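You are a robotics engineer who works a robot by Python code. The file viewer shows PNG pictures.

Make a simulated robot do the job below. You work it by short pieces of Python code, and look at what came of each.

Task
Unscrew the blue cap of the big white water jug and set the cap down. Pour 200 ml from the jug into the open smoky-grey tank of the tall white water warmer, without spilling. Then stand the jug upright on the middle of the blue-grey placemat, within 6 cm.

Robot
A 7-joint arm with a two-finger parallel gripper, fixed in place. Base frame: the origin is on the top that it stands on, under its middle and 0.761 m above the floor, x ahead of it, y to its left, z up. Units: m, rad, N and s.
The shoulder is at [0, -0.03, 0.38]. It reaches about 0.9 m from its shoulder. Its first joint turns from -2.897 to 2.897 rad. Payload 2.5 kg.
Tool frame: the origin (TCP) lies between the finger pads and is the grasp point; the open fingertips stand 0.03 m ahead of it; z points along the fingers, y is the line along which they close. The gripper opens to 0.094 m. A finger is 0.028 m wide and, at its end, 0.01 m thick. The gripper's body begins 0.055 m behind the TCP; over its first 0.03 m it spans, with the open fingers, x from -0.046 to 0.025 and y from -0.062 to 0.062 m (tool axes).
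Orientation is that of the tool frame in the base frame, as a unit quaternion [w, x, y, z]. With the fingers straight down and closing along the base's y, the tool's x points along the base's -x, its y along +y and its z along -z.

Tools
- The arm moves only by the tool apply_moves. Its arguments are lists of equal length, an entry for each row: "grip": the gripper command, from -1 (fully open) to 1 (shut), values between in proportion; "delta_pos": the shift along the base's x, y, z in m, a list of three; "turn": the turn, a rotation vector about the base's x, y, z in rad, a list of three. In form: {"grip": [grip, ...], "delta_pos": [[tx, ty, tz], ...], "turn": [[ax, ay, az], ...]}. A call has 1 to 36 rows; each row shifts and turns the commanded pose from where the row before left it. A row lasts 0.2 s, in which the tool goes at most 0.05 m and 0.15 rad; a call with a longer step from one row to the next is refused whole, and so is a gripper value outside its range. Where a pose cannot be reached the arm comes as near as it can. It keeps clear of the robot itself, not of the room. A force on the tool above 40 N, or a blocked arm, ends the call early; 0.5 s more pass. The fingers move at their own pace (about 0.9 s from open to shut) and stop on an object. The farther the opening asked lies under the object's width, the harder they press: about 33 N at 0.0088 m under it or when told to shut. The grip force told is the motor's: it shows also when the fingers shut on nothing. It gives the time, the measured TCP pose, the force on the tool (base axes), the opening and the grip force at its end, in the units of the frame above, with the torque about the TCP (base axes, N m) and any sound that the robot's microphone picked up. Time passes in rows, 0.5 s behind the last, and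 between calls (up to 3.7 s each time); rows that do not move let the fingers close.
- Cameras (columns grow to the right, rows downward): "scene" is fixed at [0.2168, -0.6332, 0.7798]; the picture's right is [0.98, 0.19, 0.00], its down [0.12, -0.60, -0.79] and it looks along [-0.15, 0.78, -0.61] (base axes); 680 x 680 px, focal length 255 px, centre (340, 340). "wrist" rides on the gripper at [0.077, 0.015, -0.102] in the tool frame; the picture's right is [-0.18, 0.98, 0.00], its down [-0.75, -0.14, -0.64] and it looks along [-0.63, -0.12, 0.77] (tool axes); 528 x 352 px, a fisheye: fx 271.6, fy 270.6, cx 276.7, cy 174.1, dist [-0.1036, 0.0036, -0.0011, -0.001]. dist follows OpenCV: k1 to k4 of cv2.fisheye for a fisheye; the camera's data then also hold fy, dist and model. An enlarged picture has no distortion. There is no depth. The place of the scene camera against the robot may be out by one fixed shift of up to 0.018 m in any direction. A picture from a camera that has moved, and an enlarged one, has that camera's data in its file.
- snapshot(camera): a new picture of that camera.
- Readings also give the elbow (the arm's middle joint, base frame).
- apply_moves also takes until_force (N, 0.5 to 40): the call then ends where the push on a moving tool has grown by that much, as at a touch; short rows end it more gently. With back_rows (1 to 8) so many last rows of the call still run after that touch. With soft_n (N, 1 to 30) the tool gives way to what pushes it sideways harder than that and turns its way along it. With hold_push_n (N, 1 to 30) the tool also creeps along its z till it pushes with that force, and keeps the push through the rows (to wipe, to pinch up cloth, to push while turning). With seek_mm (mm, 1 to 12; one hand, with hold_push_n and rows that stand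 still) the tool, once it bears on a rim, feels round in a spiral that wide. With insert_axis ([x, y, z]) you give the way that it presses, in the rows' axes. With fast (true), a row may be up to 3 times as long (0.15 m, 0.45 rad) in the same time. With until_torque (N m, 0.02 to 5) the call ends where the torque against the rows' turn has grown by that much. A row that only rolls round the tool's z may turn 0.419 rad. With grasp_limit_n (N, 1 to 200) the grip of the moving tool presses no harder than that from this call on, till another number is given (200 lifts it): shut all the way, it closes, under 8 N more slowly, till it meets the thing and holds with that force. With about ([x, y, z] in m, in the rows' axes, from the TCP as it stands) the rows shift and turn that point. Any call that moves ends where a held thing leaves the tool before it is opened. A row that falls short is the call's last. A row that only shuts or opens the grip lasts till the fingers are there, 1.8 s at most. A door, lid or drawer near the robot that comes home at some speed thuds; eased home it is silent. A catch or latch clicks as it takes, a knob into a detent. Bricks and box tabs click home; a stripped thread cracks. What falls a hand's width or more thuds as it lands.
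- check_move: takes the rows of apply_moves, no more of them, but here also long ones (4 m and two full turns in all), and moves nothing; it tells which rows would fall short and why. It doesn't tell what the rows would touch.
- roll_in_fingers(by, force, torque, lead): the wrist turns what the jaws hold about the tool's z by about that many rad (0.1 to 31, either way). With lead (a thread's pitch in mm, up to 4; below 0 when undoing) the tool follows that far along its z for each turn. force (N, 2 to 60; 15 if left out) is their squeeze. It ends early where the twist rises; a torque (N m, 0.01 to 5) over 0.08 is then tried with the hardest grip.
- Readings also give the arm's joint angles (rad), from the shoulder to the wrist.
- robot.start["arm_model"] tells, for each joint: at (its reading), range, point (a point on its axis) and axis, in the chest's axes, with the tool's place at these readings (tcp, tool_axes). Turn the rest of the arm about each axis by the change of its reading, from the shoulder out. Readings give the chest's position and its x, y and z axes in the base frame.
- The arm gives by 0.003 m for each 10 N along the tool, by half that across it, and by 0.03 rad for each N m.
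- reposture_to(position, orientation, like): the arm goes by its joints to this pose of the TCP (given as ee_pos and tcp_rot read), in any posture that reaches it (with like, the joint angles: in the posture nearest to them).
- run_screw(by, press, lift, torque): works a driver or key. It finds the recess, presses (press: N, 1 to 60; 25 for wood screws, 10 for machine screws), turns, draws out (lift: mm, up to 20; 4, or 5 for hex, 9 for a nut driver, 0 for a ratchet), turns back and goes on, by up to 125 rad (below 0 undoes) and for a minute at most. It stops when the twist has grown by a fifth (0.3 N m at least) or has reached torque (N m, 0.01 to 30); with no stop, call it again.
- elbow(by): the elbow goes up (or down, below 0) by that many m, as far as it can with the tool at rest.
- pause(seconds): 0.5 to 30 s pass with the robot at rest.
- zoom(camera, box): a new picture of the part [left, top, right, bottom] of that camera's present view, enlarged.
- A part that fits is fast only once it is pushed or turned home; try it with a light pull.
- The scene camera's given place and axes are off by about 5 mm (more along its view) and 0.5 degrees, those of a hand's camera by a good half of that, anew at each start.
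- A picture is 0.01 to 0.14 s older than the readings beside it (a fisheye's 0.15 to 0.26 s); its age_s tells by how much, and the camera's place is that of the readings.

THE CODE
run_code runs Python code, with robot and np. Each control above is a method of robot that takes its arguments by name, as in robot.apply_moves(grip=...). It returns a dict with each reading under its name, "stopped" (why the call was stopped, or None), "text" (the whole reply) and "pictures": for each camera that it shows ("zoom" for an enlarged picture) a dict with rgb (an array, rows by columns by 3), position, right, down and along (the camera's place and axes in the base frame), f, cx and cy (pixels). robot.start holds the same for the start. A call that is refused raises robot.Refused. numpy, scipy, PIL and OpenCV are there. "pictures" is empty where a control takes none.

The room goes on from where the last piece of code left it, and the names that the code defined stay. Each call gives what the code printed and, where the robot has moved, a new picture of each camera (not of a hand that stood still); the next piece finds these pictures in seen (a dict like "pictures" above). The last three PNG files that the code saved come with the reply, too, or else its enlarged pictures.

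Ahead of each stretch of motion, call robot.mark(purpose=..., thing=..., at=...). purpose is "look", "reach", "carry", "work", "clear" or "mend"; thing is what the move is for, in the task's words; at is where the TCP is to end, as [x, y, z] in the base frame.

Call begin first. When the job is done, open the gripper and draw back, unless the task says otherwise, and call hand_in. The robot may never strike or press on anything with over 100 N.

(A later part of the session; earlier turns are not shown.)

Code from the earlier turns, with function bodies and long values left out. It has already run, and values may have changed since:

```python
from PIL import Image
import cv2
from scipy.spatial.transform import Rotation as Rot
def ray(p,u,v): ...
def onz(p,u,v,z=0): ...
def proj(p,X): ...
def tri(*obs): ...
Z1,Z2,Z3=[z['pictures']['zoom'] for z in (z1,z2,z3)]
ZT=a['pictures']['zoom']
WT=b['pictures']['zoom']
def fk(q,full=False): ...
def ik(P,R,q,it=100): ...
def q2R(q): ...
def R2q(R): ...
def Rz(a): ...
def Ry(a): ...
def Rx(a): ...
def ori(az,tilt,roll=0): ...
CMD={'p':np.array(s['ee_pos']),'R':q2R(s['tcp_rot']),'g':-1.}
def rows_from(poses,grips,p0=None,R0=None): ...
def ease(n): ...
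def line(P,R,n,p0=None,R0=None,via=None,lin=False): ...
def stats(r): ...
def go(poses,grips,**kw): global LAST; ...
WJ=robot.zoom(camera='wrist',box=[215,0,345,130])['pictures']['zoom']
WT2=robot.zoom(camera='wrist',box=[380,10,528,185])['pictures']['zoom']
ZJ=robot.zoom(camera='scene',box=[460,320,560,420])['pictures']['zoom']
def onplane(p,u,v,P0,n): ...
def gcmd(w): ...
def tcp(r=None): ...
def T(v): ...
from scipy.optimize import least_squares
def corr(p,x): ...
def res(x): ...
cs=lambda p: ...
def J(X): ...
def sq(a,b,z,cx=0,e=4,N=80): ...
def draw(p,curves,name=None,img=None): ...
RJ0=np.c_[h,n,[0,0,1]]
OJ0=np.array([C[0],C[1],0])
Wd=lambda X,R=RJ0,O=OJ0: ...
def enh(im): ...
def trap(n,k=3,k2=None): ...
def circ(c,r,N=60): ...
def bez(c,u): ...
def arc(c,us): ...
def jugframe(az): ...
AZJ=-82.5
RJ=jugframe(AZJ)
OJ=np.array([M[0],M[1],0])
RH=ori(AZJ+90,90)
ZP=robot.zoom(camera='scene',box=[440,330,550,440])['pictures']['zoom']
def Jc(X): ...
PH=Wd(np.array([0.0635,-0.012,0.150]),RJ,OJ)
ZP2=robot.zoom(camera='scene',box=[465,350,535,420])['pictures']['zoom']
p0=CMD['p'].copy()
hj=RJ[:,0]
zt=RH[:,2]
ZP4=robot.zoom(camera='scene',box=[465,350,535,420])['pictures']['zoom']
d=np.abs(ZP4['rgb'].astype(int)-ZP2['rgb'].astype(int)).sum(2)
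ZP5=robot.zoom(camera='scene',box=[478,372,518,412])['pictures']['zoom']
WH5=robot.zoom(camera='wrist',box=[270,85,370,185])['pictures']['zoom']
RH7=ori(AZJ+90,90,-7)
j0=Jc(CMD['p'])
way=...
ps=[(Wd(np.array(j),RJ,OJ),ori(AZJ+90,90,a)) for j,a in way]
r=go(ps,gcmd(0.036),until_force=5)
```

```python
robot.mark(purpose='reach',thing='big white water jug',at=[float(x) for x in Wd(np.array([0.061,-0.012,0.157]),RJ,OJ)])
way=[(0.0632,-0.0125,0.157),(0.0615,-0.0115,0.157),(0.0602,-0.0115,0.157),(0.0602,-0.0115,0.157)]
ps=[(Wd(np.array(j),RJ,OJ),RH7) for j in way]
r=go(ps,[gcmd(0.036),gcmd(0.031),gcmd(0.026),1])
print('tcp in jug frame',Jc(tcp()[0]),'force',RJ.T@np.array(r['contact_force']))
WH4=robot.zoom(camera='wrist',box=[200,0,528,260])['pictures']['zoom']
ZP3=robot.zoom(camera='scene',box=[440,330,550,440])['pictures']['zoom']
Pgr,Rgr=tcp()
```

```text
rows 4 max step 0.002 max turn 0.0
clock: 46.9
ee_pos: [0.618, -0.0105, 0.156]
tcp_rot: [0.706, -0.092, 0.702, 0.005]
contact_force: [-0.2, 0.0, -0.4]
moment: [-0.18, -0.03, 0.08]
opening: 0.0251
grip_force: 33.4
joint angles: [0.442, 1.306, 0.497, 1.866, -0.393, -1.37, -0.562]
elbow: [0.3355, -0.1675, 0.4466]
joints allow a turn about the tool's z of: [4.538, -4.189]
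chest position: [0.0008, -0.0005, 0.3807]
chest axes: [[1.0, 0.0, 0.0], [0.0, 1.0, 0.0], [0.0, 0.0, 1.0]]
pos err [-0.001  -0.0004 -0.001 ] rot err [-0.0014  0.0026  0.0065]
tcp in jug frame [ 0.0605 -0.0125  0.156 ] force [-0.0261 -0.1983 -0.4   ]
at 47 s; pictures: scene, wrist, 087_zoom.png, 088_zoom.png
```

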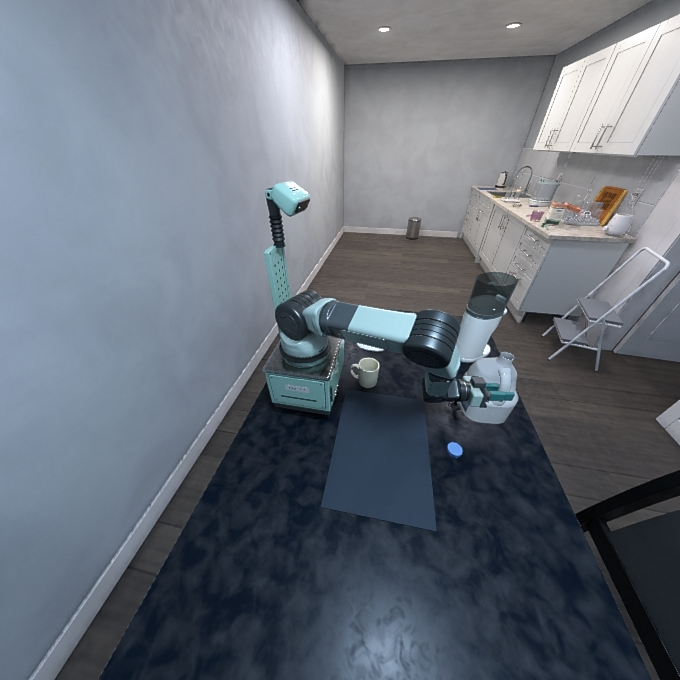

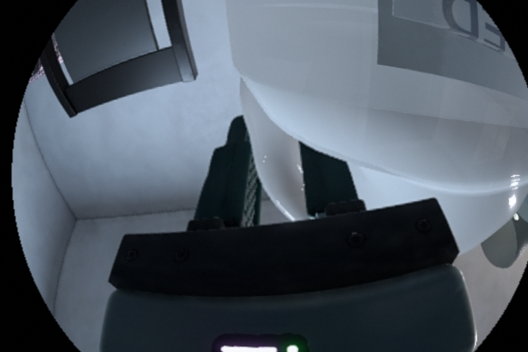

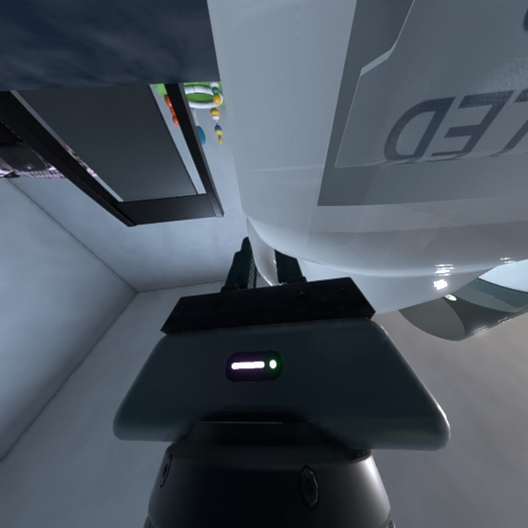

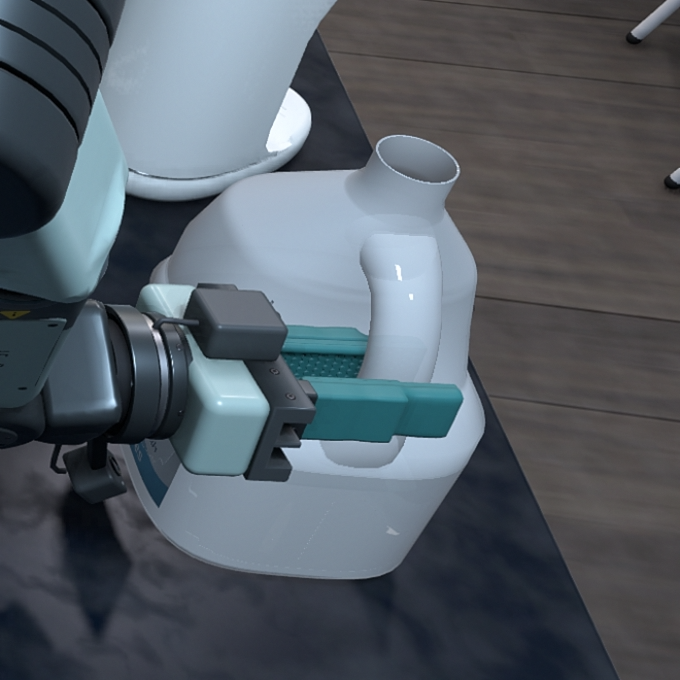

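```python
rimS=[(172,132),(200,100),(260,80),(340,71),(420,75),(500,93),(570,122),(612,155),(606,178),(560,203),(500,215),(430,220),(360,218),(290,205),(230,183),(185,152)]
rimW=[(175,395),(185,360),(215,320),(260,293),(300,286),(335,293),(352,320),(350,355),(320,400),(270,428),(225,436),(190,425)]
rimW2=[(192,492),(205,465),(245,425),(290,400),(330,391),(348,398),(349,415),(325,455),(280,488),(235,505),(205,508)]
def ell(x,N=80,z=None):
    t=np.linspace(0,2*np.pi,N); c,s_=np.cos(x[5]),np.sin(x[5]); u=x[3]*np.cos(t); v=x[4]*np.sin(t)
    return np.c_[x[0]+c*u-s_*v,x[1]+s_*u+c*v,np.full(N,x[2] if z is None else z)]
def resid(x,views):
    o=[]; c,s_=np.cos(x[5]),np.sin(x[5])
    for p,pts in views:
        for uv in pts:
            X=onz(p,*uv,x[2])-x[:3]; u=c*X[0]+s_*X[1]; v=-s_*X[0]+c*X[1]
            o.append((np.hypot(u/x[3],v/x[4])-1)*0.07*1000)
    return np.array(o)
for views in ([(cs(ZT),rimS),(WT,rimW),(WT2,rimW2)],[(cs(ZT),rimS),(WT,rimW)],[(cs(ZT),rimS),(WT2,rimW2)]):
    so=least_squares(resid,[0.635,0.375,0.367,0.072,0.066,0.5],args=(views,)); print(so.x,np.degrees(so.x[5]),np.std(so.fun))
so=least_squares(resid,[0.635,0.375,0.367,0.072,0.066,0.5],args=([(cs(ZT),rimS),(WT,rimW),(WT2,rimW2)],)); TK=so.x
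draw(cs(ZT),[ell(TK)]+[ell(TK,z=z) for z in (0.27,0.25)],'a.png'); draw(WT,[ell(TK)],'b.png'); draw(WT2,[ell(TK)],'c.png')
```

```text
[0.6434 0.3794 0.3665 0.0834 0.0603 0.5559] 31.849006910598472 2.6944330233188793
[0.6425 0.3766 0.3673 0.0828 0.0604 0.5781] 33.12265242080607 2.1620507337758217
[0.6469 0.3907 0.3617 0.0848 0.0614 0.5474] 31.365211525523257 1.9095108409873627
at 47 s; pictures: a.png, b.png, c.png
```

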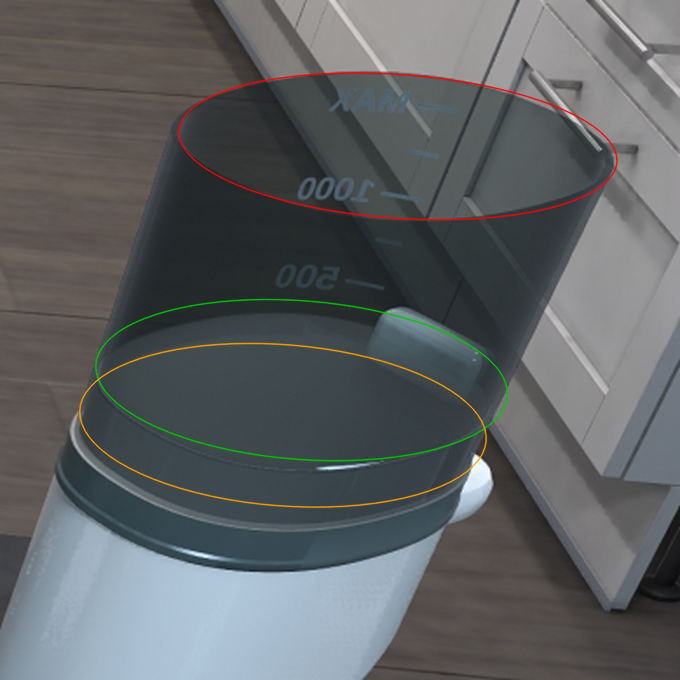

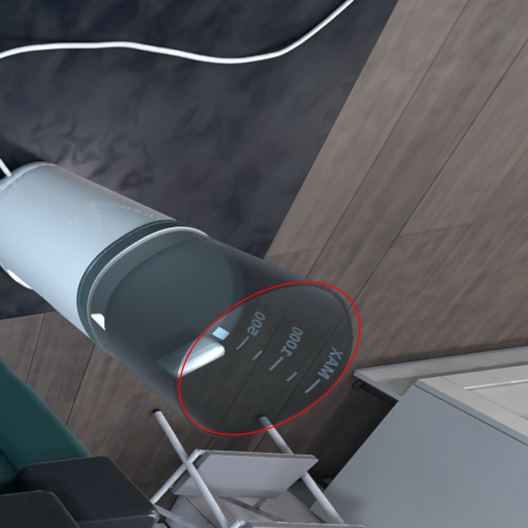

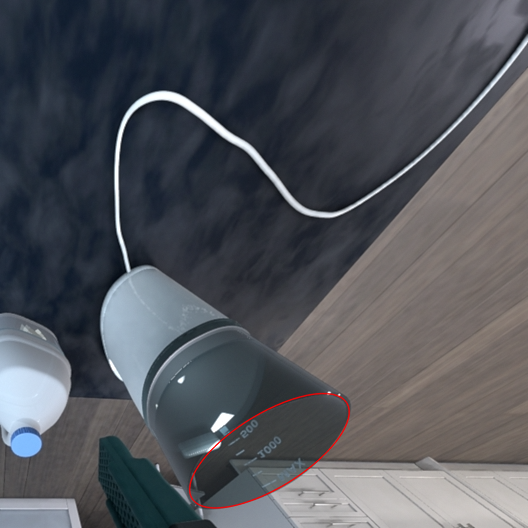

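```python
prof=np.array([ # z, cx, a, b, e
 (0.000,0,0.068,0.068,4),(0.008,0,0.074,0.074,4),(0.100,0,0.074,0.074,4),(0.116,-0.004,0.068,0.072,4),(0.146,-0.022,0.049,0.069,3.6),
 (0.180,-0.021,0.047,0.064,3.2),(0.192,-0.018,0.043,0.057,3),(0.228,0,0.023,0.024,2.1),(0.238,0,0.019,0.019,2),(0.254,0,0.019,0.019,2)])
def sect(z): return [np.interp(z,prof[:,0],prof[:,k]) for k in range(1,5)]
rings=[sq(a,b,z,cx,e) for z,cx,a,b,e in prof]
draw(cs(ZJ),[Wd(r_) for r_ in rings],'a.png'); draw(WJ,[Wd(r_) for r_ in rings],'b.png'); draw(cs(ZP),[Wd(r_,RJ,OJ) for r_ in rings],'c.png')
g_=np.mgrid[-0.076:0.076:0.002,-0.076:0.076:0.002,0.001:0.254:0.002].reshape(3,-1).T
g_=g_+np.random.default_rng(0).uniform(-0.001,0.001,g_.shape)
cx_,a_,b_,e_=sect(g_[:,2]); ins=(np.abs((g_[:,0]-cx_)/(a_-0.001))**e_+np.abs(g_[:,1]/(b_-0.001))**e_)<1
VOX=g_[ins]; print('capacity',len(VOX)*8e-3,'below .078',(VOX[:,2]<0.078).sum()*8e-3)
LIP=np.array([-0.018,0,0.254])
SURF=np.vstack([sq(*sect(z)[1:3],z,sect(z)[0],sect(z)[3],60) for z in np.arange(0,0.2541,0.003)])
for th in range(60,96,2):
    Rt=Ry(-th); hh=(VOX-LIP)@Rt.T; m=hh[:,2]<0
    sf=(SURF-LIP)@Rt.T
    low=[sf[(np.abs(sf[:,0]-d)<0.003),2].min().round(3) for d in (0.01,0.02,0.03,0.04,0.05,0.06)]
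    com=Rt@(VOX[m].mean(0)-[0.0605,0,0.156])
    print(th,round(m.sum()*8e-3),low,com.round(3))
```

```text
capacity 3387.072 below .078 1528.528
60 3330 [np.float64(-0.008), np.float64(-0.026), np.float64(-0.068), np.float64(-0.082), np.float64(-0.089), np.float64(-0.096)] [ 0.024 -0.    -0.09 ]
62 3300 [np.float64(-0.007), np.float64(-0.025), np.float64(-0.059), np.float64(-0.079), np.float64(-0.085), np.float64(-0.092)] [ 0.028 -0.    -0.09 ]
64 3249 [np.float64(-0.007), np.float64(-0.02), np.float64(-0.053), np.float64(-0.074), np.float64(-0.082), np.float64(-0.088)] [ 0.031 -0.    -0.09 ]
66 3175 [np.float64(-0.007), np.float64(-0.015), np.float64(-0.044), np.float64(-0.067), np.float64(-0.079), np.float64(-0.083)] [ 0.034 -0.    -0.09 ]
68 3073 [np.float64(-0.006), np.float64(-0.014), np.float64(-0.039), np.float64(-0.063), np.float64(-0.075), np.float64(-0.08)] [ 0.037 -0.    -0.091]
70 2941 [np.float64(-0.006), np.float64(-0.014), np.float64(-0.034), np.float64(-0.058), np.float64(-0.072), np.float64(-0.076)] [ 0.04  -0.    -0.092]
72 2787 [np.float64(-0.004), np.float64(-0.011), np.float64(-0.032), np.float64(-0.052), np.float64(-0.068), np.float64(-0.073)] [ 0.042 -0.    -0.093]
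74 2626 [np.float64(-0.004), np.float64(-0.01), np.float64(-0.027), np.float64(-0.047), np.float64(-0.063), np.float64(-0.071)] [ 0.044 -0.    -0.095]
76 2464 [np.float64(-0.004), np.float64(-0.009), np.float64(-0.026), np.float64(-0.041), np.float64(-0.059), np.float64(-0.067)] [ 0.046 -0.    -0.096]
78 2301 [np.float64(-0.003), np.float64(-0.008), np.float64(-0.021), np.float64(-0.04), np.float64(-0.055), np.float64(-0.064)] [ 0.048 -0.    -0.097]
80 2140 [np.float64(-0.003), np.float64(-0.008), np.float64(-0.02), np.float64(-0.035), np.float64(-0.049), np.float64(-0.06)] [ 0.05   0.    -0.098]
82 1981 [np.float64(-0.002), np.float64(-0.007), np.float64(-0.019), np.float64(-0.033), np.float64(-0.048), np.float64(-0.055)] [ 0.052 -0.    -0.099]
84 1824 [np.float64(-0.002), np.float64(-0.006), np.float64(-0.015), np.float64(-0.028), np.float64(-0.042), np.float64(-0.053)] [ 0.054 -0.    -0.1  ]
86 1666 [np.float64(-0.002), np.float64(-0.005), np.float64(-0.014), np.float64(-0.027), np.float64(-0.037), np.float64(-0.049)] [ 0.056 -0.    -0.101]
88 1511 [np.float64(-0.001), np.float64(-0.005), np.float64(-0.012), np.float64(-0.022), np.float64(-0.035), np.float64(-0.045)] [ 0.058 -0.    -0.102]
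90 1355 [np.float64(-0.001), np.float64(-0.004), np.float64(-0.011), np.float64(-0.021), np.float64(-0.033), np.float64(-0.043)] [ 0.059 -0.    -0.103]
92 1200 [np.float64(-0.001), np.float64(-0.002), np.float64(-0.01), np.float64(-0.019), np.float64(-0.029), np.float64(-0.038)] [ 0.061 -0.    -0.104]
94 1045 [np.float64(-0.0), np.float64(-0.001), np.float64(-0.009), np.float64(-0.018), np.float64(-0.027), np.float64(-0.036)] [ 0.062 -0.    -0.104]
at 47 s; pictures: a.png, b.png, c.png
```

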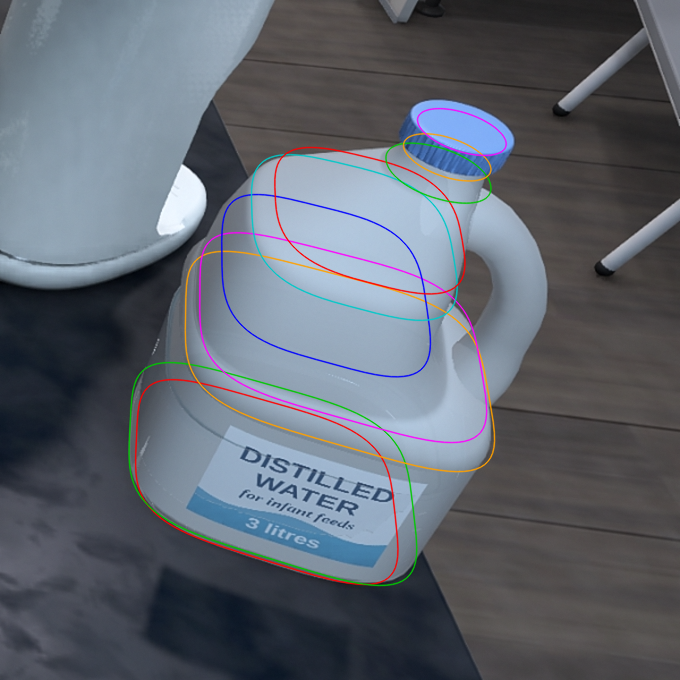

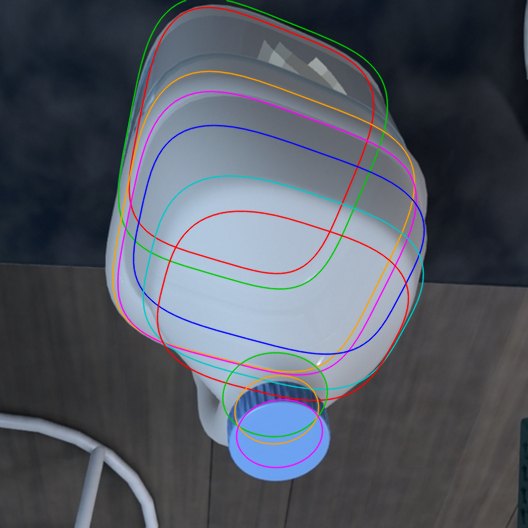

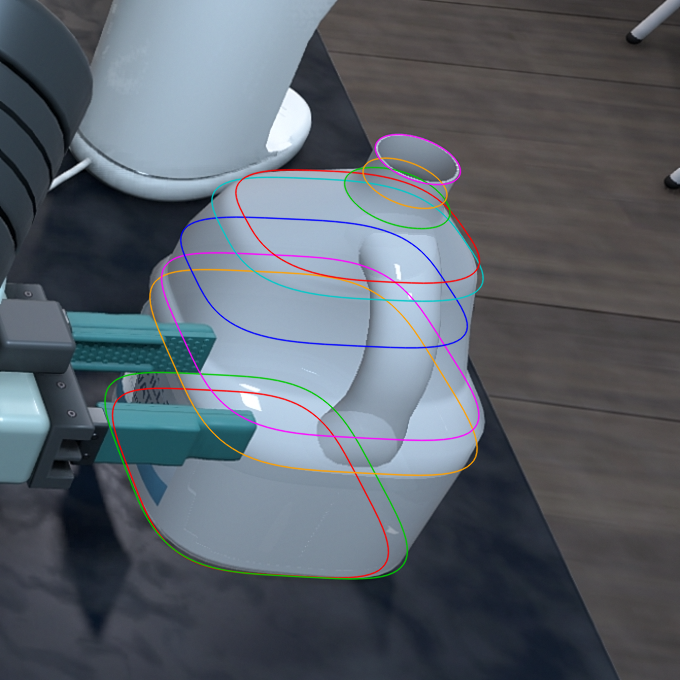

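```python
Wref=robot.snapshot(camera='wrist')['pictures']['wrist']
# jug frame relative to the tool at the grasp
RJT=Rgr.T@RJ; OJT=Rgr.T@(OJ-Pgr)
robot.mark(purpose='carry',thing='big white water jug',at=[0.66,0.25,0.50])
ps=line(CMD['p']+[0,0,0.045],CMD['R'],8)
r=go(ps+[ps[-1]]*3,1)
ZL=robot.zoom(camera='scene',box=[440,315,560,435])['pictures']['zoom']
def jugpose(r=None):
    P,R=tcp(r); return R@RJT,P+R@OJT
Rj,Oj=jugpose()
draw(cs(ZL),[Wd(r_,Rj,Oj) for r_ in (rings[0],rings[2],rings[-1])],'a.png')
Wn=robot.snapshot(camera='wrist')['pictures']['wrist']
Image.fromarray(((Wn['rgb'].astype(int)+Wref['rgb'])//2).astype(np.uint8)).resize((1056,704),Image.BICUBIC).save('b.png')
```

```text
rows 11 max step 0.0097 max turn 0.0
clock: 49.2
ee_pos: [0.619, -0.0101, 0.2001]
tcp_rot: [0.706, -0.091, 0.702, 0.005]
contact_force: [-0.5, -0.8, -15.0]
mean force: [-0.05, 0.16, -15.22]
moment: [-0.93, 0.06, 0.0]
opening: 0.0251
grip_force: 32.9
joint angles: [0.461, 1.192, 0.527, 1.941, -0.346, -1.335, -0.555]
elbow: [0.3236, -0.1693, 0.4837]
joints allow a turn about the tool's z of: [4.712, -4.363]
chest position: [0.0009, -0.0005, 0.3807]
chest axes: [[1.0, 0.0, -0.0003], [0.0, 1.0, 0.0], [0.0003, 0.0, 1.0]]
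pos err [ 0.     -0.     -0.0019] rot err [-0.      0.0026  0.0051]
at 49 s; pictures: scene, wrist, a.png, b.png
```

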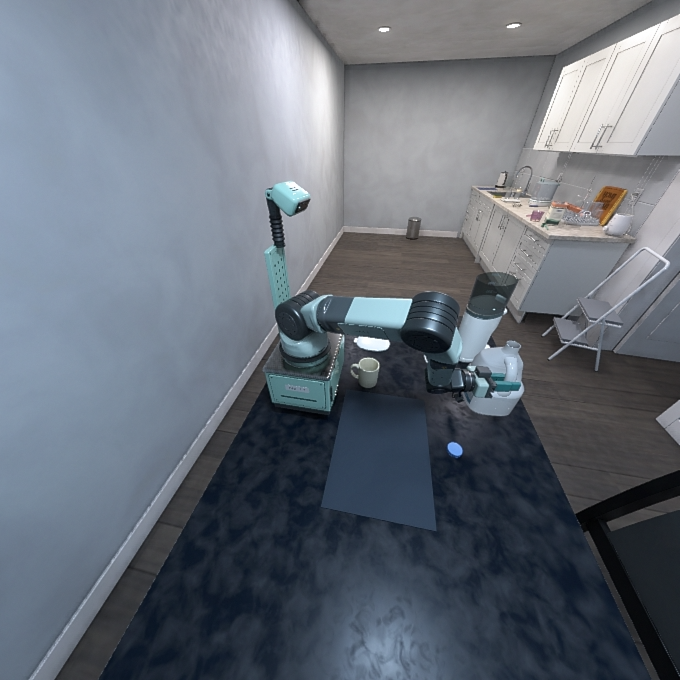

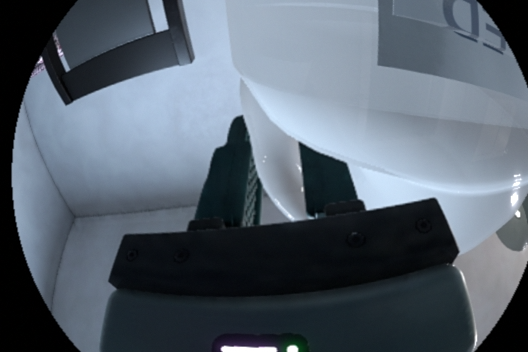

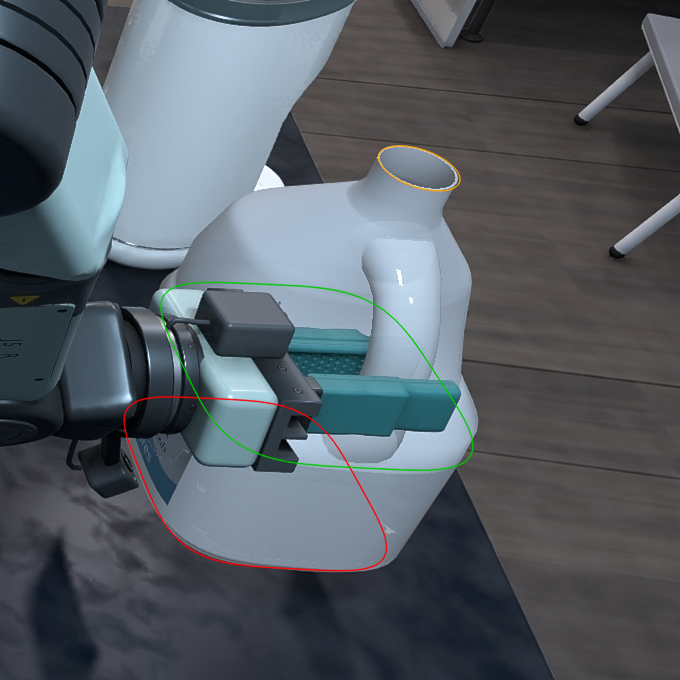

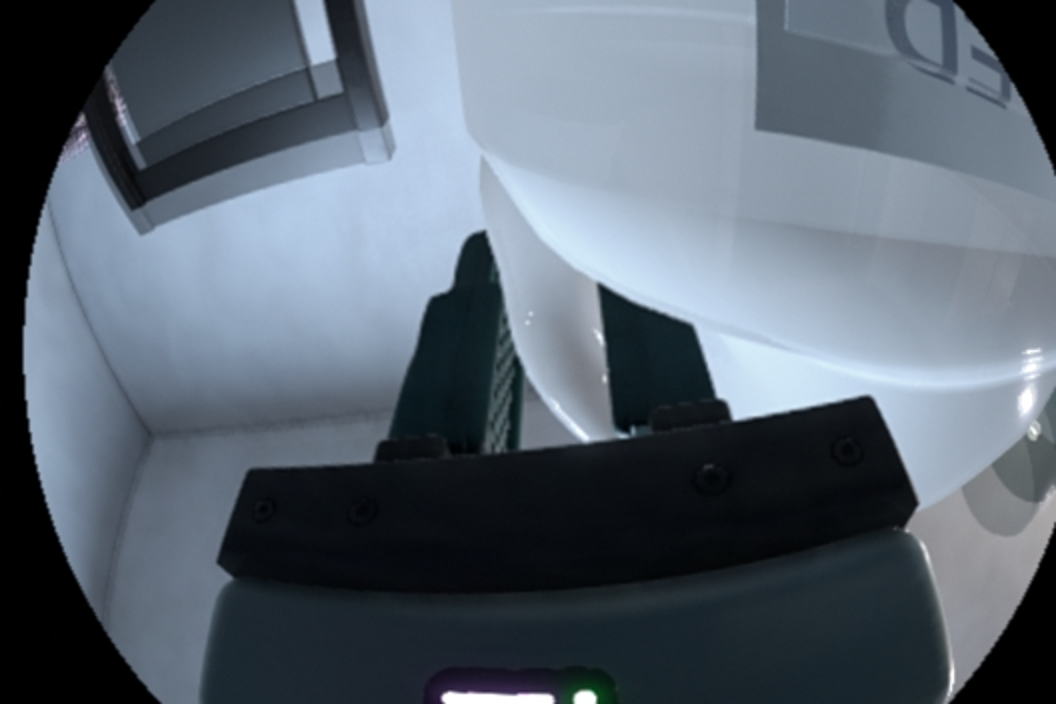

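```python
TK=np.array([0.643,0.377,0.367,0.083,0.0605,np.radians(32)])
def tool_from_jug(L,az,th):
    Rj=jugframe(az-90)@Ry(-th); Oj=np.array(L)-Rj@LIP
    Rt=Rj@RJT.T; return Oj-Rt@OJT,Rt,Rj,Oj
RIM=ell(TK,200)
from scipy.spatial import cKDTree
TANKPTS=np.vstack([ell(TK,200,z) for z in np.arange(0.367,0.0,-0.006)]); KT=cKDTree(TANKPTS)
def clear(Rj,Oj): return KT.query(Wd(SURF,Rj,Oj))[0].min()
AZP=30; pdir=np.array([np.cos(np.radians(AZP+90)),np.sin(np.radians(AZP+90)),0])
Rj,Oj=jugpose(); L0=Oj+Rj@LIP; print(L0)
LH=TK[:3]-0.018*pdir+[0,0,0.066]
N=34; us=trap(N,5,7); plan=[]
for u in us:
    L=bez([L0,L0+[0,0.02,0.16],[0.655,0.27,0.535],LH+[0,0,0.04]-0.005*pdir,LH],u)
    th=76*u**1.15; az=7.5+(AZP-7.5)*u
    Pt,Rt,Rj_,Oj_=tool_from_jug(L,az,th); plan.append((Pt,Rt))
    print(round(th),L,Pt,round(clear(Rj_,Oj_),3))
rr=rows_from(plan,1); stats(rr); print(robot.check_move(**rr)['text'])
```

```text
[0.6213 0.0692 0.2982]
0 [0.6213 0.0696 0.301 ] [ 0.6193 -0.0101  0.2032] 0.182
1 [0.6213 0.0706 0.3078] [ 0.6198 -0.0099  0.2107] 0.182
1 [0.6215 0.0728 0.3183] [ 0.6207 -0.0092  0.2224] 0.182
3 [0.6219 0.0765 0.3323] [ 0.6221 -0.0075  0.2381] 0.182
4 [0.6226 0.0825 0.3491] [ 0.6243 -0.0043  0.2575] 0.18
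7 [0.6238 0.0914 0.3682] [0.6274 0.0012 0.2801] 0.175
9 [0.6253 0.1019 0.3859] [0.6308 0.0083 0.3015] 0.167
12 [0.627  0.1138 0.4021] [0.6346 0.0169 0.3217] 0.159
14 [0.6289 0.1269 0.4168] [0.6386 0.0267 0.3407] 0.149
17 [0.631  0.1408 0.4299] [0.6428 0.0376 0.3583] 0.139
19 [0.6331 0.1554 0.4416] [0.6472 0.0493 0.3748] 0.128
22 [0.6352 0.1705 0.4517] [0.6516 0.0618 0.3899] 0.118
25 [0.6373 0.186  0.4603] [0.656  0.0747 0.4037] 0.107
27 [0.6394 0.2015 0.4675] [0.6604 0.0881 0.4163] 0.096
30 [0.6414 0.217  0.4732] [0.6647 0.1017 0.4276] 0.087
33 [0.6433 0.2323 0.4775] [0.6689 0.1153 0.4377] 0.077
36 [0.645  0.2472 0.4805] [0.6729 0.1289 0.4466] 0.069
39 [0.6466 0.2616 0.4821] [0.6767 0.1422 0.4544] 0.061
41 [0.648  0.2754 0.4826] [0.6802 0.1553 0.4611] 0.054
44 [0.6493 0.2885 0.4819] [0.6835 0.168  0.4667] 0.048
47 [0.6503 0.3007 0.4801] [0.6865 0.1802 0.4714] 0.042
50 [0.6512 0.312  0.4774] [0.6892 0.1917 0.4752] 0.036
53 [0.6519 0.3223 0.4738] [0.6915 0.2026 0.4782] 0.032
56 [0.6524 0.3315 0.4695] [0.6936 0.2127 0.4804] 0.027
59 [0.6527 0.3395 0.4645] [0.6952 0.2221 0.4821] 0.023
62 [0.6528 0.3464 0.4591] [0.6965 0.2305 0.4833] 0.019
65 [0.6528 0.352  0.4532] [0.6975 0.2381 0.484 ] 0.016
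68 [0.6527 0.3558 0.448 ] [0.698  0.2439 0.4845] 0.015
71 [0.6526 0.3583 0.4435] [0.6983 0.2482 0.4848] 0.014
72 [0.6524 0.3599 0.4398] [0.6984 0.2514 0.485 ] 0.013
74 [0.6522 0.3607 0.4369] [0.6983 0.2536 0.4851] 0.012
75 [0.6521 0.3612 0.4348] [0.6983 0.2551 0.4853] 0.012
76 [0.652  0.3613 0.4335] [0.6982 0.256  0.4854] 0.012
76 [0.652  0.3614 0.433 ] [0.6982 0.2564 0.4854] 0.012
rows 34 max step 0.0234 max turn 0.056
every row is in reach
at 49 s; pictures: scene, wrist
```

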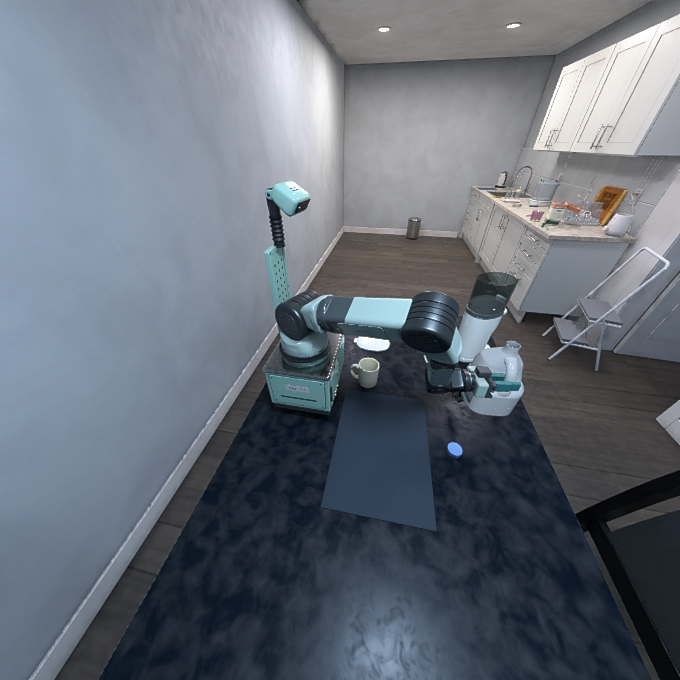

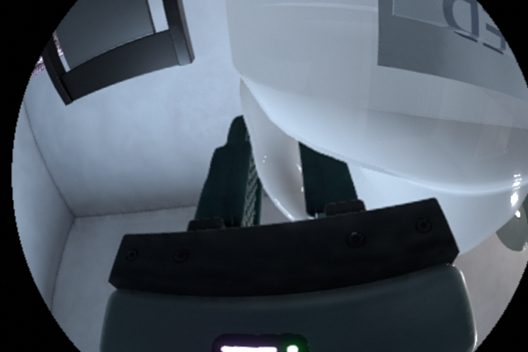

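```python
LH=TK[:3]-0.018*pdir+[0,0,0.092]
N=32; us=trap(N,5,7); plan=[]; cl=[]
for u in us:
    L=bez([L0,L0+[0,0.02,0.17],[0.655,0.27,0.55],LH+[0,0,0.04]-0.005*pdir,LH],u)
    th=74*u**1.15; az=7.5+(AZP-7.5)*u
    Pt,Rt,Rj_,Oj_=tool_from_jug(L,az,th); plan.append((Pt,Rt)); cl.append(round(clear(Rj_,Oj_),3))
print(min(cl))
robot.mark(purpose='carry',thing='big white water jug',at=[float(x) for x in plan[-1][0]])
r=go(plan,1)
r=robot.pause(seconds=3); print(r['mean force'],r['moment']); LAST=r
Rj,Oj=jugpose()
ZQ=robot.zoom(camera='scene',box=[455,225,605,375])['pictures']['zoom']
draw(cs(ZQ),[Wd(r_,Rj,Oj) for r_ in (rings[0],rings[5],rings[-1])]+[RIM],'a.png')
Wn=robot.snapshot(camera='wrist')['pictures']['wrist']
Image.fromarray(draw(Wn,[RIM,ell(TK,z=0.265),Wd(rings[-1],Rj,Oj)],img=((Wn['rgb'].astype(int)*2+Wref['rgb'])//3).astype(np.uint8))).resize((1056,704),Image.BICUBIC).save('b.png')
```

```text
0.028
rows 32 max step 0.0263 max turn 0.058
clock: 56.8
ee_pos: [0.6984, 0.2546, 0.5082]
tcp_rot: [0.636, -0.584, 0.404, -0.301]
contact_force: [0.8, -0.8, -15.1]
moment: [0.46, 0.46, -0.04]
opening: 0.0252
grip_force: 33.0
joint angles: [-0.115, 0.691, 0.351, 1.445, -0.257, -0.511, -1.407]
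elbow: [0.2577, 0.0144, 0.6403]
joints allow a turn about the tool's z of: [6.283, -4.189]
chest position: [0.0009, -0.0005, 0.3807]
chest axes: [[1.0, 0.0, -0.0004], [0.0, 1.0, -0.0001], [0.0004, 0.0001, 1.0]]
pos err [-0.0007 -0.0002  0.0008] rot err [0.0051 0.0054 0.0008]
[0.03, -0.06, -15.3] [0.51, 0.52, -0.01]
at 60 s; pictures: scene, wrist, a.png, b.png
```

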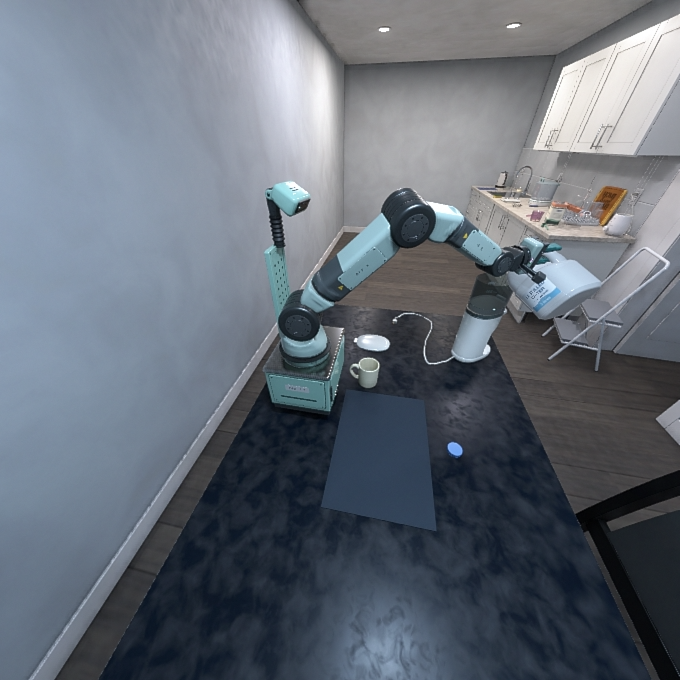

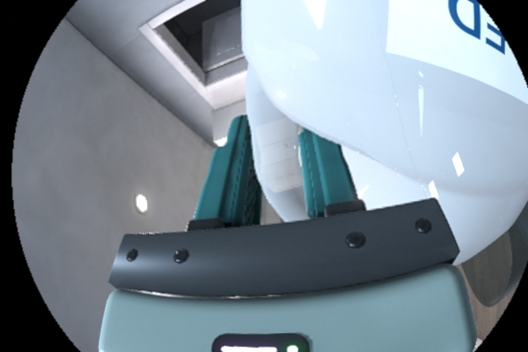

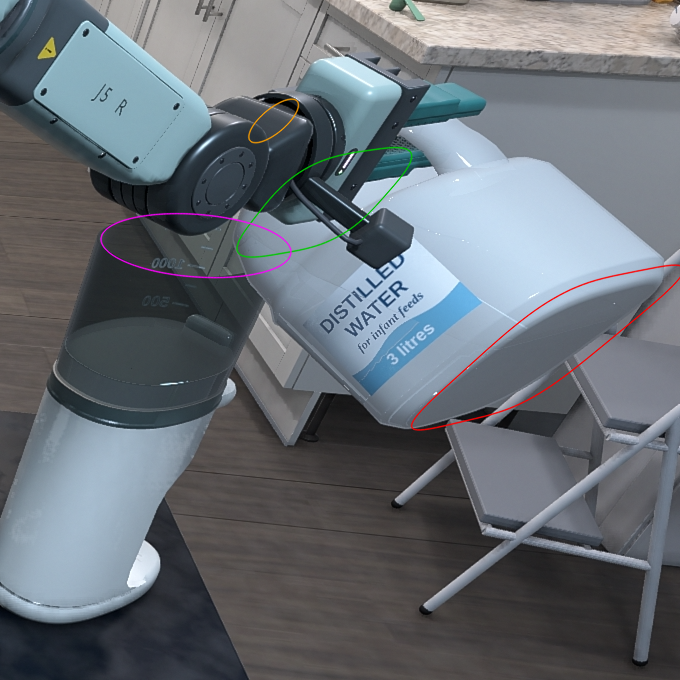

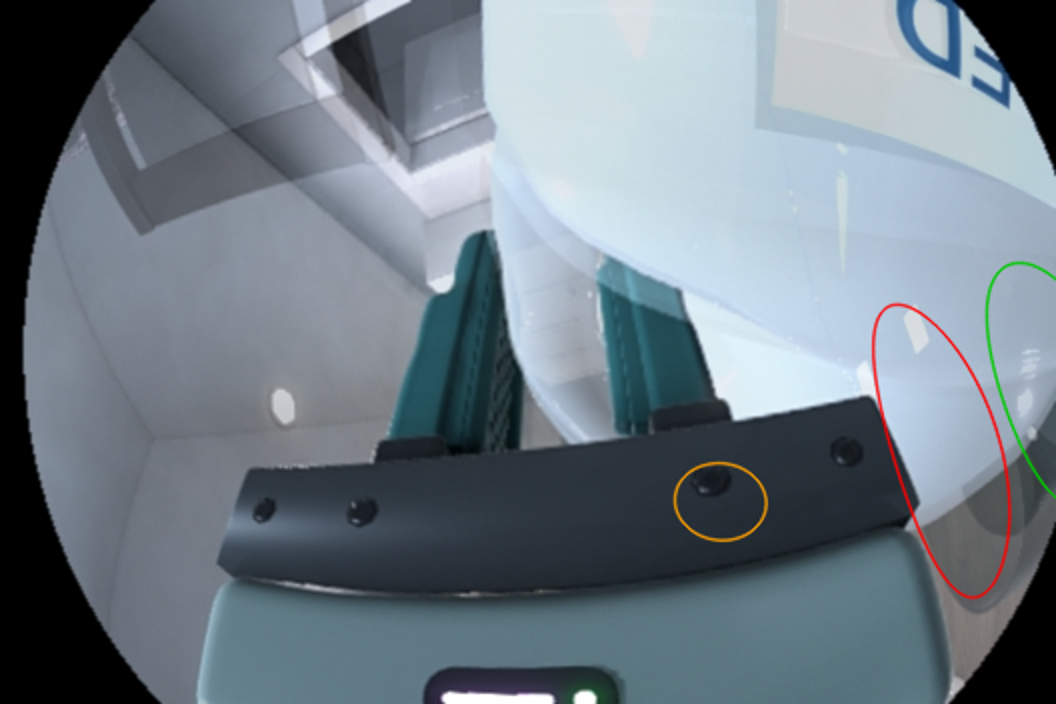

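```python
ZQ2=robot.zoom(camera='scene',box=[505,240,605,330])['pictures']['zoom']
WQ=robot.zoom(camera='wrist',box=[360,0,528,130])['pictures']['zoom']
WQ2=robot.zoom(camera='wrist',box=[430,170,528,330])['pictures']['zoom']
Image.fromarray(ZQ2['rgb']).resize((1360,1360),Image.BICUBIC).save('a.png')
Image.fromarray(np.hstack([cv2.resize(Wref['rgb'][0:140,340:528],None,fx=4,fy=4,interpolation=cv2.INTER_CUBIC),cv2.resize(Wn['rgb'][0:140,340:528],None,fx=4,fy=4,interpolation=cv2.INTER_CUBIC)])).save('b.png')
Image.fromarray(draw(WQ2,[RIM,ell(TK,z=0.265)],img=np.clip(WQ2['rgb']*1.6,0,255).astype(np.uint8))).save('c.png')
```

```text
at 60 s; pictures: a.png, b.png, c.png
```

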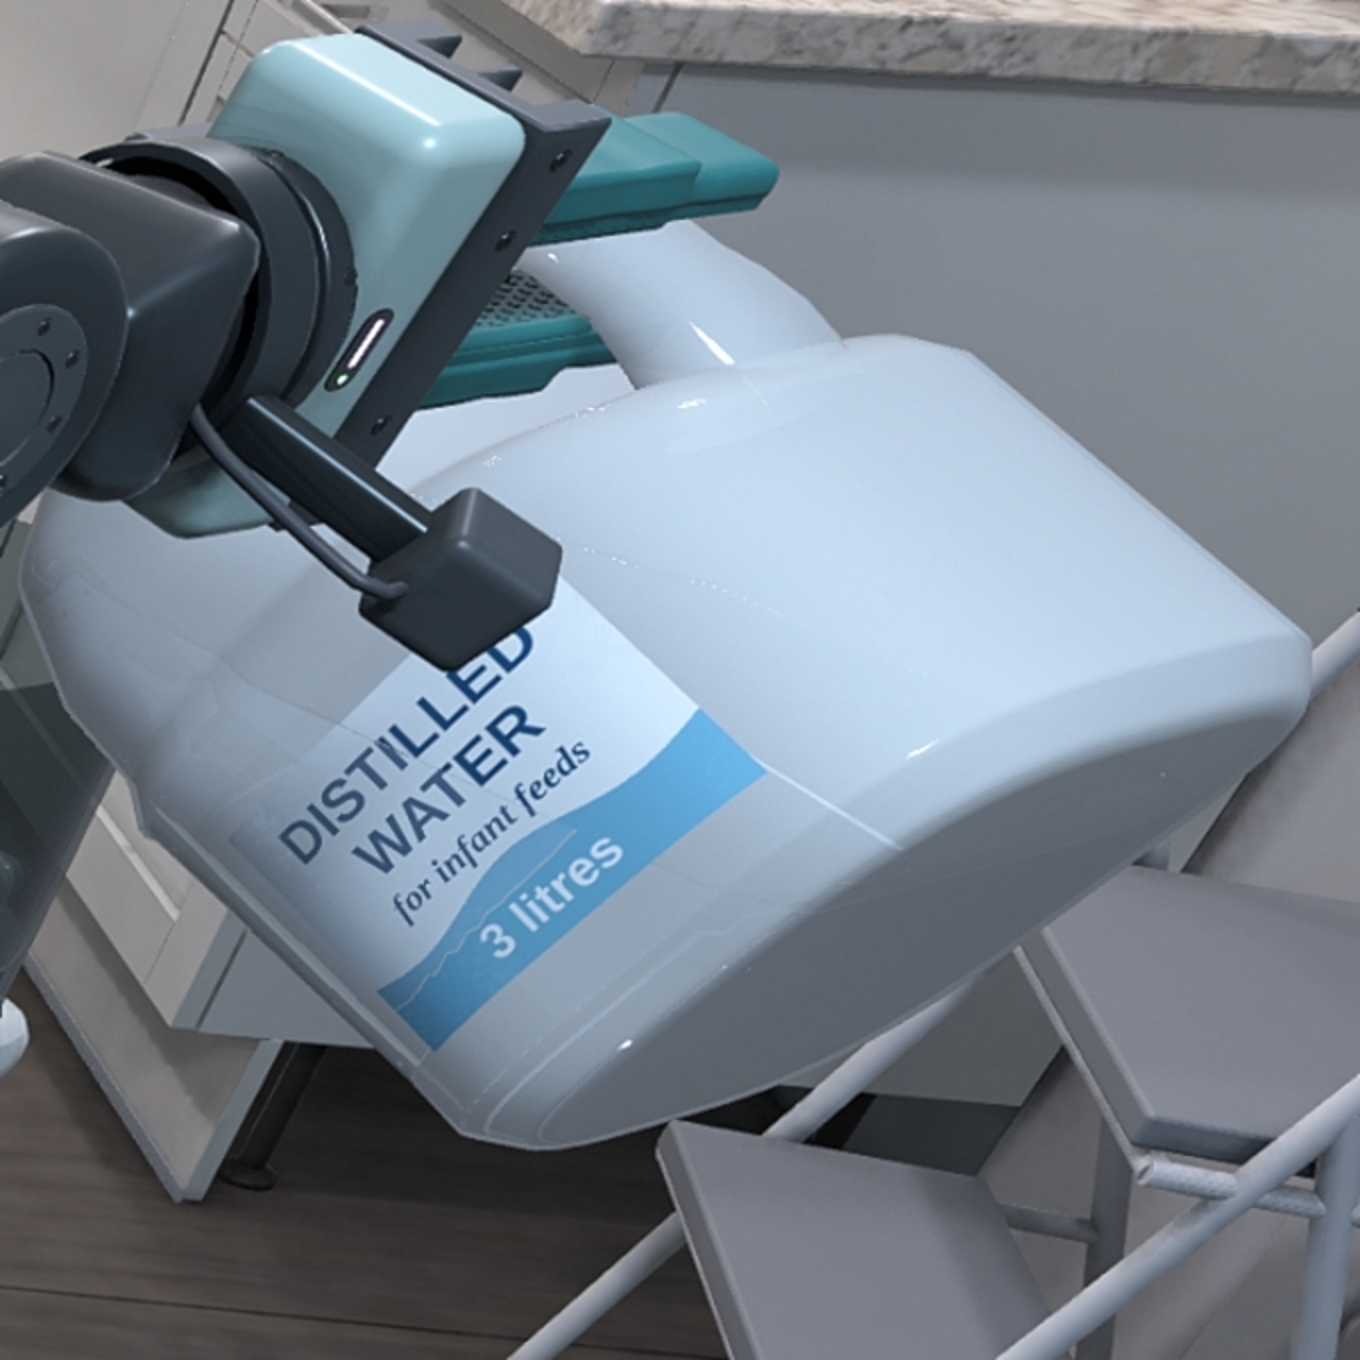

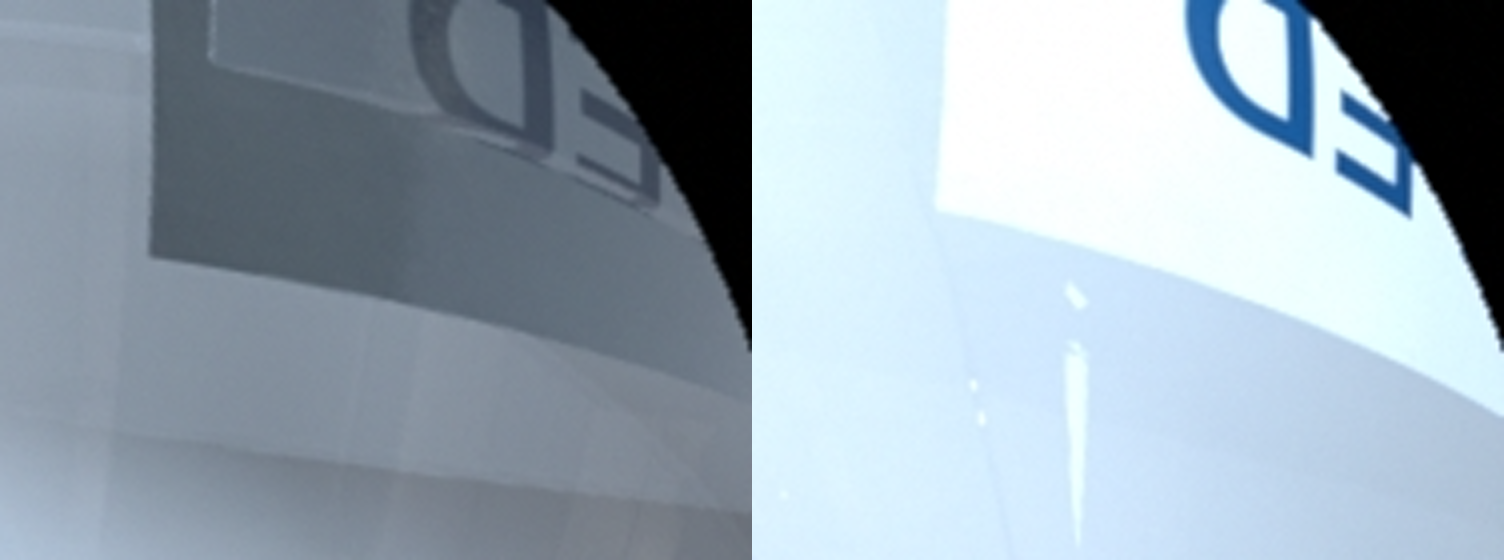

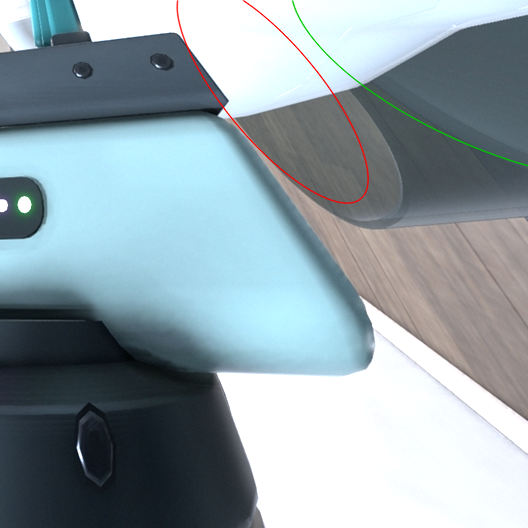

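```python
WQ3=robot.zoom(camera='wrist',box=[455,200,528,315])['pictures']['zoom']
Image.fromarray(np.clip(WQ3['rgb']*1.7,0,255).astype(np.uint8)).resize((1056,1056),Image.BICUBIC).save('c.png')
from scipy.optimize import brentq
def onjug(p,u,v,Rj,Oj,b=0.0735):
    o,d=ray(p,u,v); o=Rj.T@(o-Oj); d=Rj.T@d
    f=lambda t:(abs((o+t*d)[0]/b)**4+abs((o+t*d)[1]/b)**4-1)
    ts=np.linspace(0,1.5,3000); fs=np.array([f(t) for t in ts]); i=np.argmax(fs<0)
    return o+d*brentq(f,ts[i-1],ts[i])
labZ2=dict(BL=(131,563),BR=(339,630),TL=(178,473),WL=(143,540),WR=(353,607),TR=(399,538))
LAB={k:onjug(cs(Z2),*uv,RJ0,OJ0) for k,uv in labZ2.items()}; print(LAB)
refW=dict(TR=(377.5,64),D=(478,39.3),E=(504.8,53)); nowW=dict(TR=(386,52.5),D=(480.5,39.8),E=(505.3,55.3))
LW={k:onjug(Wref,*uv,RJ,OJ) for k,uv in refW.items()}; print(LW)
nowS=dict(BL=(218,526),BR=(383.5,384.5),TL=(114.5,418),WL=(188.5,495),WR=(349.5,353.5))
Rj,Oj=jugpose(); PIV=np.array([0.0605,0,0.156])
def jp(x):
    Rn=Rj@Rot.from_rotvec(x[:3]).as_matrix(); return Rn,Oj+Rj@(PIV+x[3:6])-Rn@PIV
def rj(x,ws=1,ww=1):
    Rn,On=jp(x); o=[]
    for k,uv in nowS.items(): o+=list(ws*(proj(corr(cs(ZQ2),np.r_[x[6:9],0,0,0]),Rn@LAB[k]+On)[0]-uv)/1.5)
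    for k,uv in nowW.items(): o+=list(ww*(proj(Wn,Rn@LW[k]+On)[0]-uv)/1.0)
    return np.r_[o,x[3]/0.0007,x[4]/0.003,x[5]/0.004,x[6:9]/0.002]
for ws,ww in ((1,0),(0,1),(1,1)):
    so=least_squares(rj,np.zeros(9),args=(ws,ww)); Rn,On=jp(so.x)
    print(ws,ww,np.degrees(so.x[:3]),so.x[3:],np.abs(so.fun).max().round(2),'lip',On+Rn@LIP,'tilt',np.degrees(np.arccos(Rn[2,2])),'axis az',np.degrees(np.arctan2(Rn[1,2],Rn[0,2])))
print('nominal lip',Oj+Rj@LIP)
draw(cs(ZQ2),[Wd(r_,Rn,On) for r_ in rings[:8]],'a.png')
```

```text
{'BL': array([-0.0476, -0.07  ,  0.0228]), 'BR': array([ 0.0448, -0.0708,  0.0214]), 'TL': array([-0.0483, -0.0698,  0.0877]), 'WL': array([-0.0478, -0.07  ,  0.0399]), 'WR': array([ 0.0443, -0.0709,  0.0385]), 'TR': array([ 0.0443, -0.0709,  0.0881])}
{'TR': array([ 0.0403, -0.0718,  0.0895]), 'D': array([ 0.0182, -0.0734,  0.0799]), 'E': array([ 0.0074, -0.0735,  0.0799])}
1 0 [ 2.9601  3.6022 -1.1764] [ 0.0001 -0.0025  0.0034  0.0013 -0.     -0.0008] 2.27 lip [0.6433 0.3634 0.4683] tilt 70.21908148373673 axis az 123.00389025884876
0 1 [2.0811 4.2312 1.2481] [ 0.      0.0001 -0.0006  0.      0.      0.    ] 0.31 lip [0.6457 0.3609 0.4686] tilt 69.52617924155973 axis az 121.98934442538022
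1 1 [ 1.6251  3.5516 -0.0745] [ 0.001  -0.0005 -0.0008  0.0023 -0.0019 -0.0003] 2.83 lip [0.6479 0.3611 0.468 ] tilt 70.2258231115125 axis az 121.54932107611471
nominal lip [0.6515 0.3613 0.46  ]
at 60 s; pictures: c.png, a.png
```

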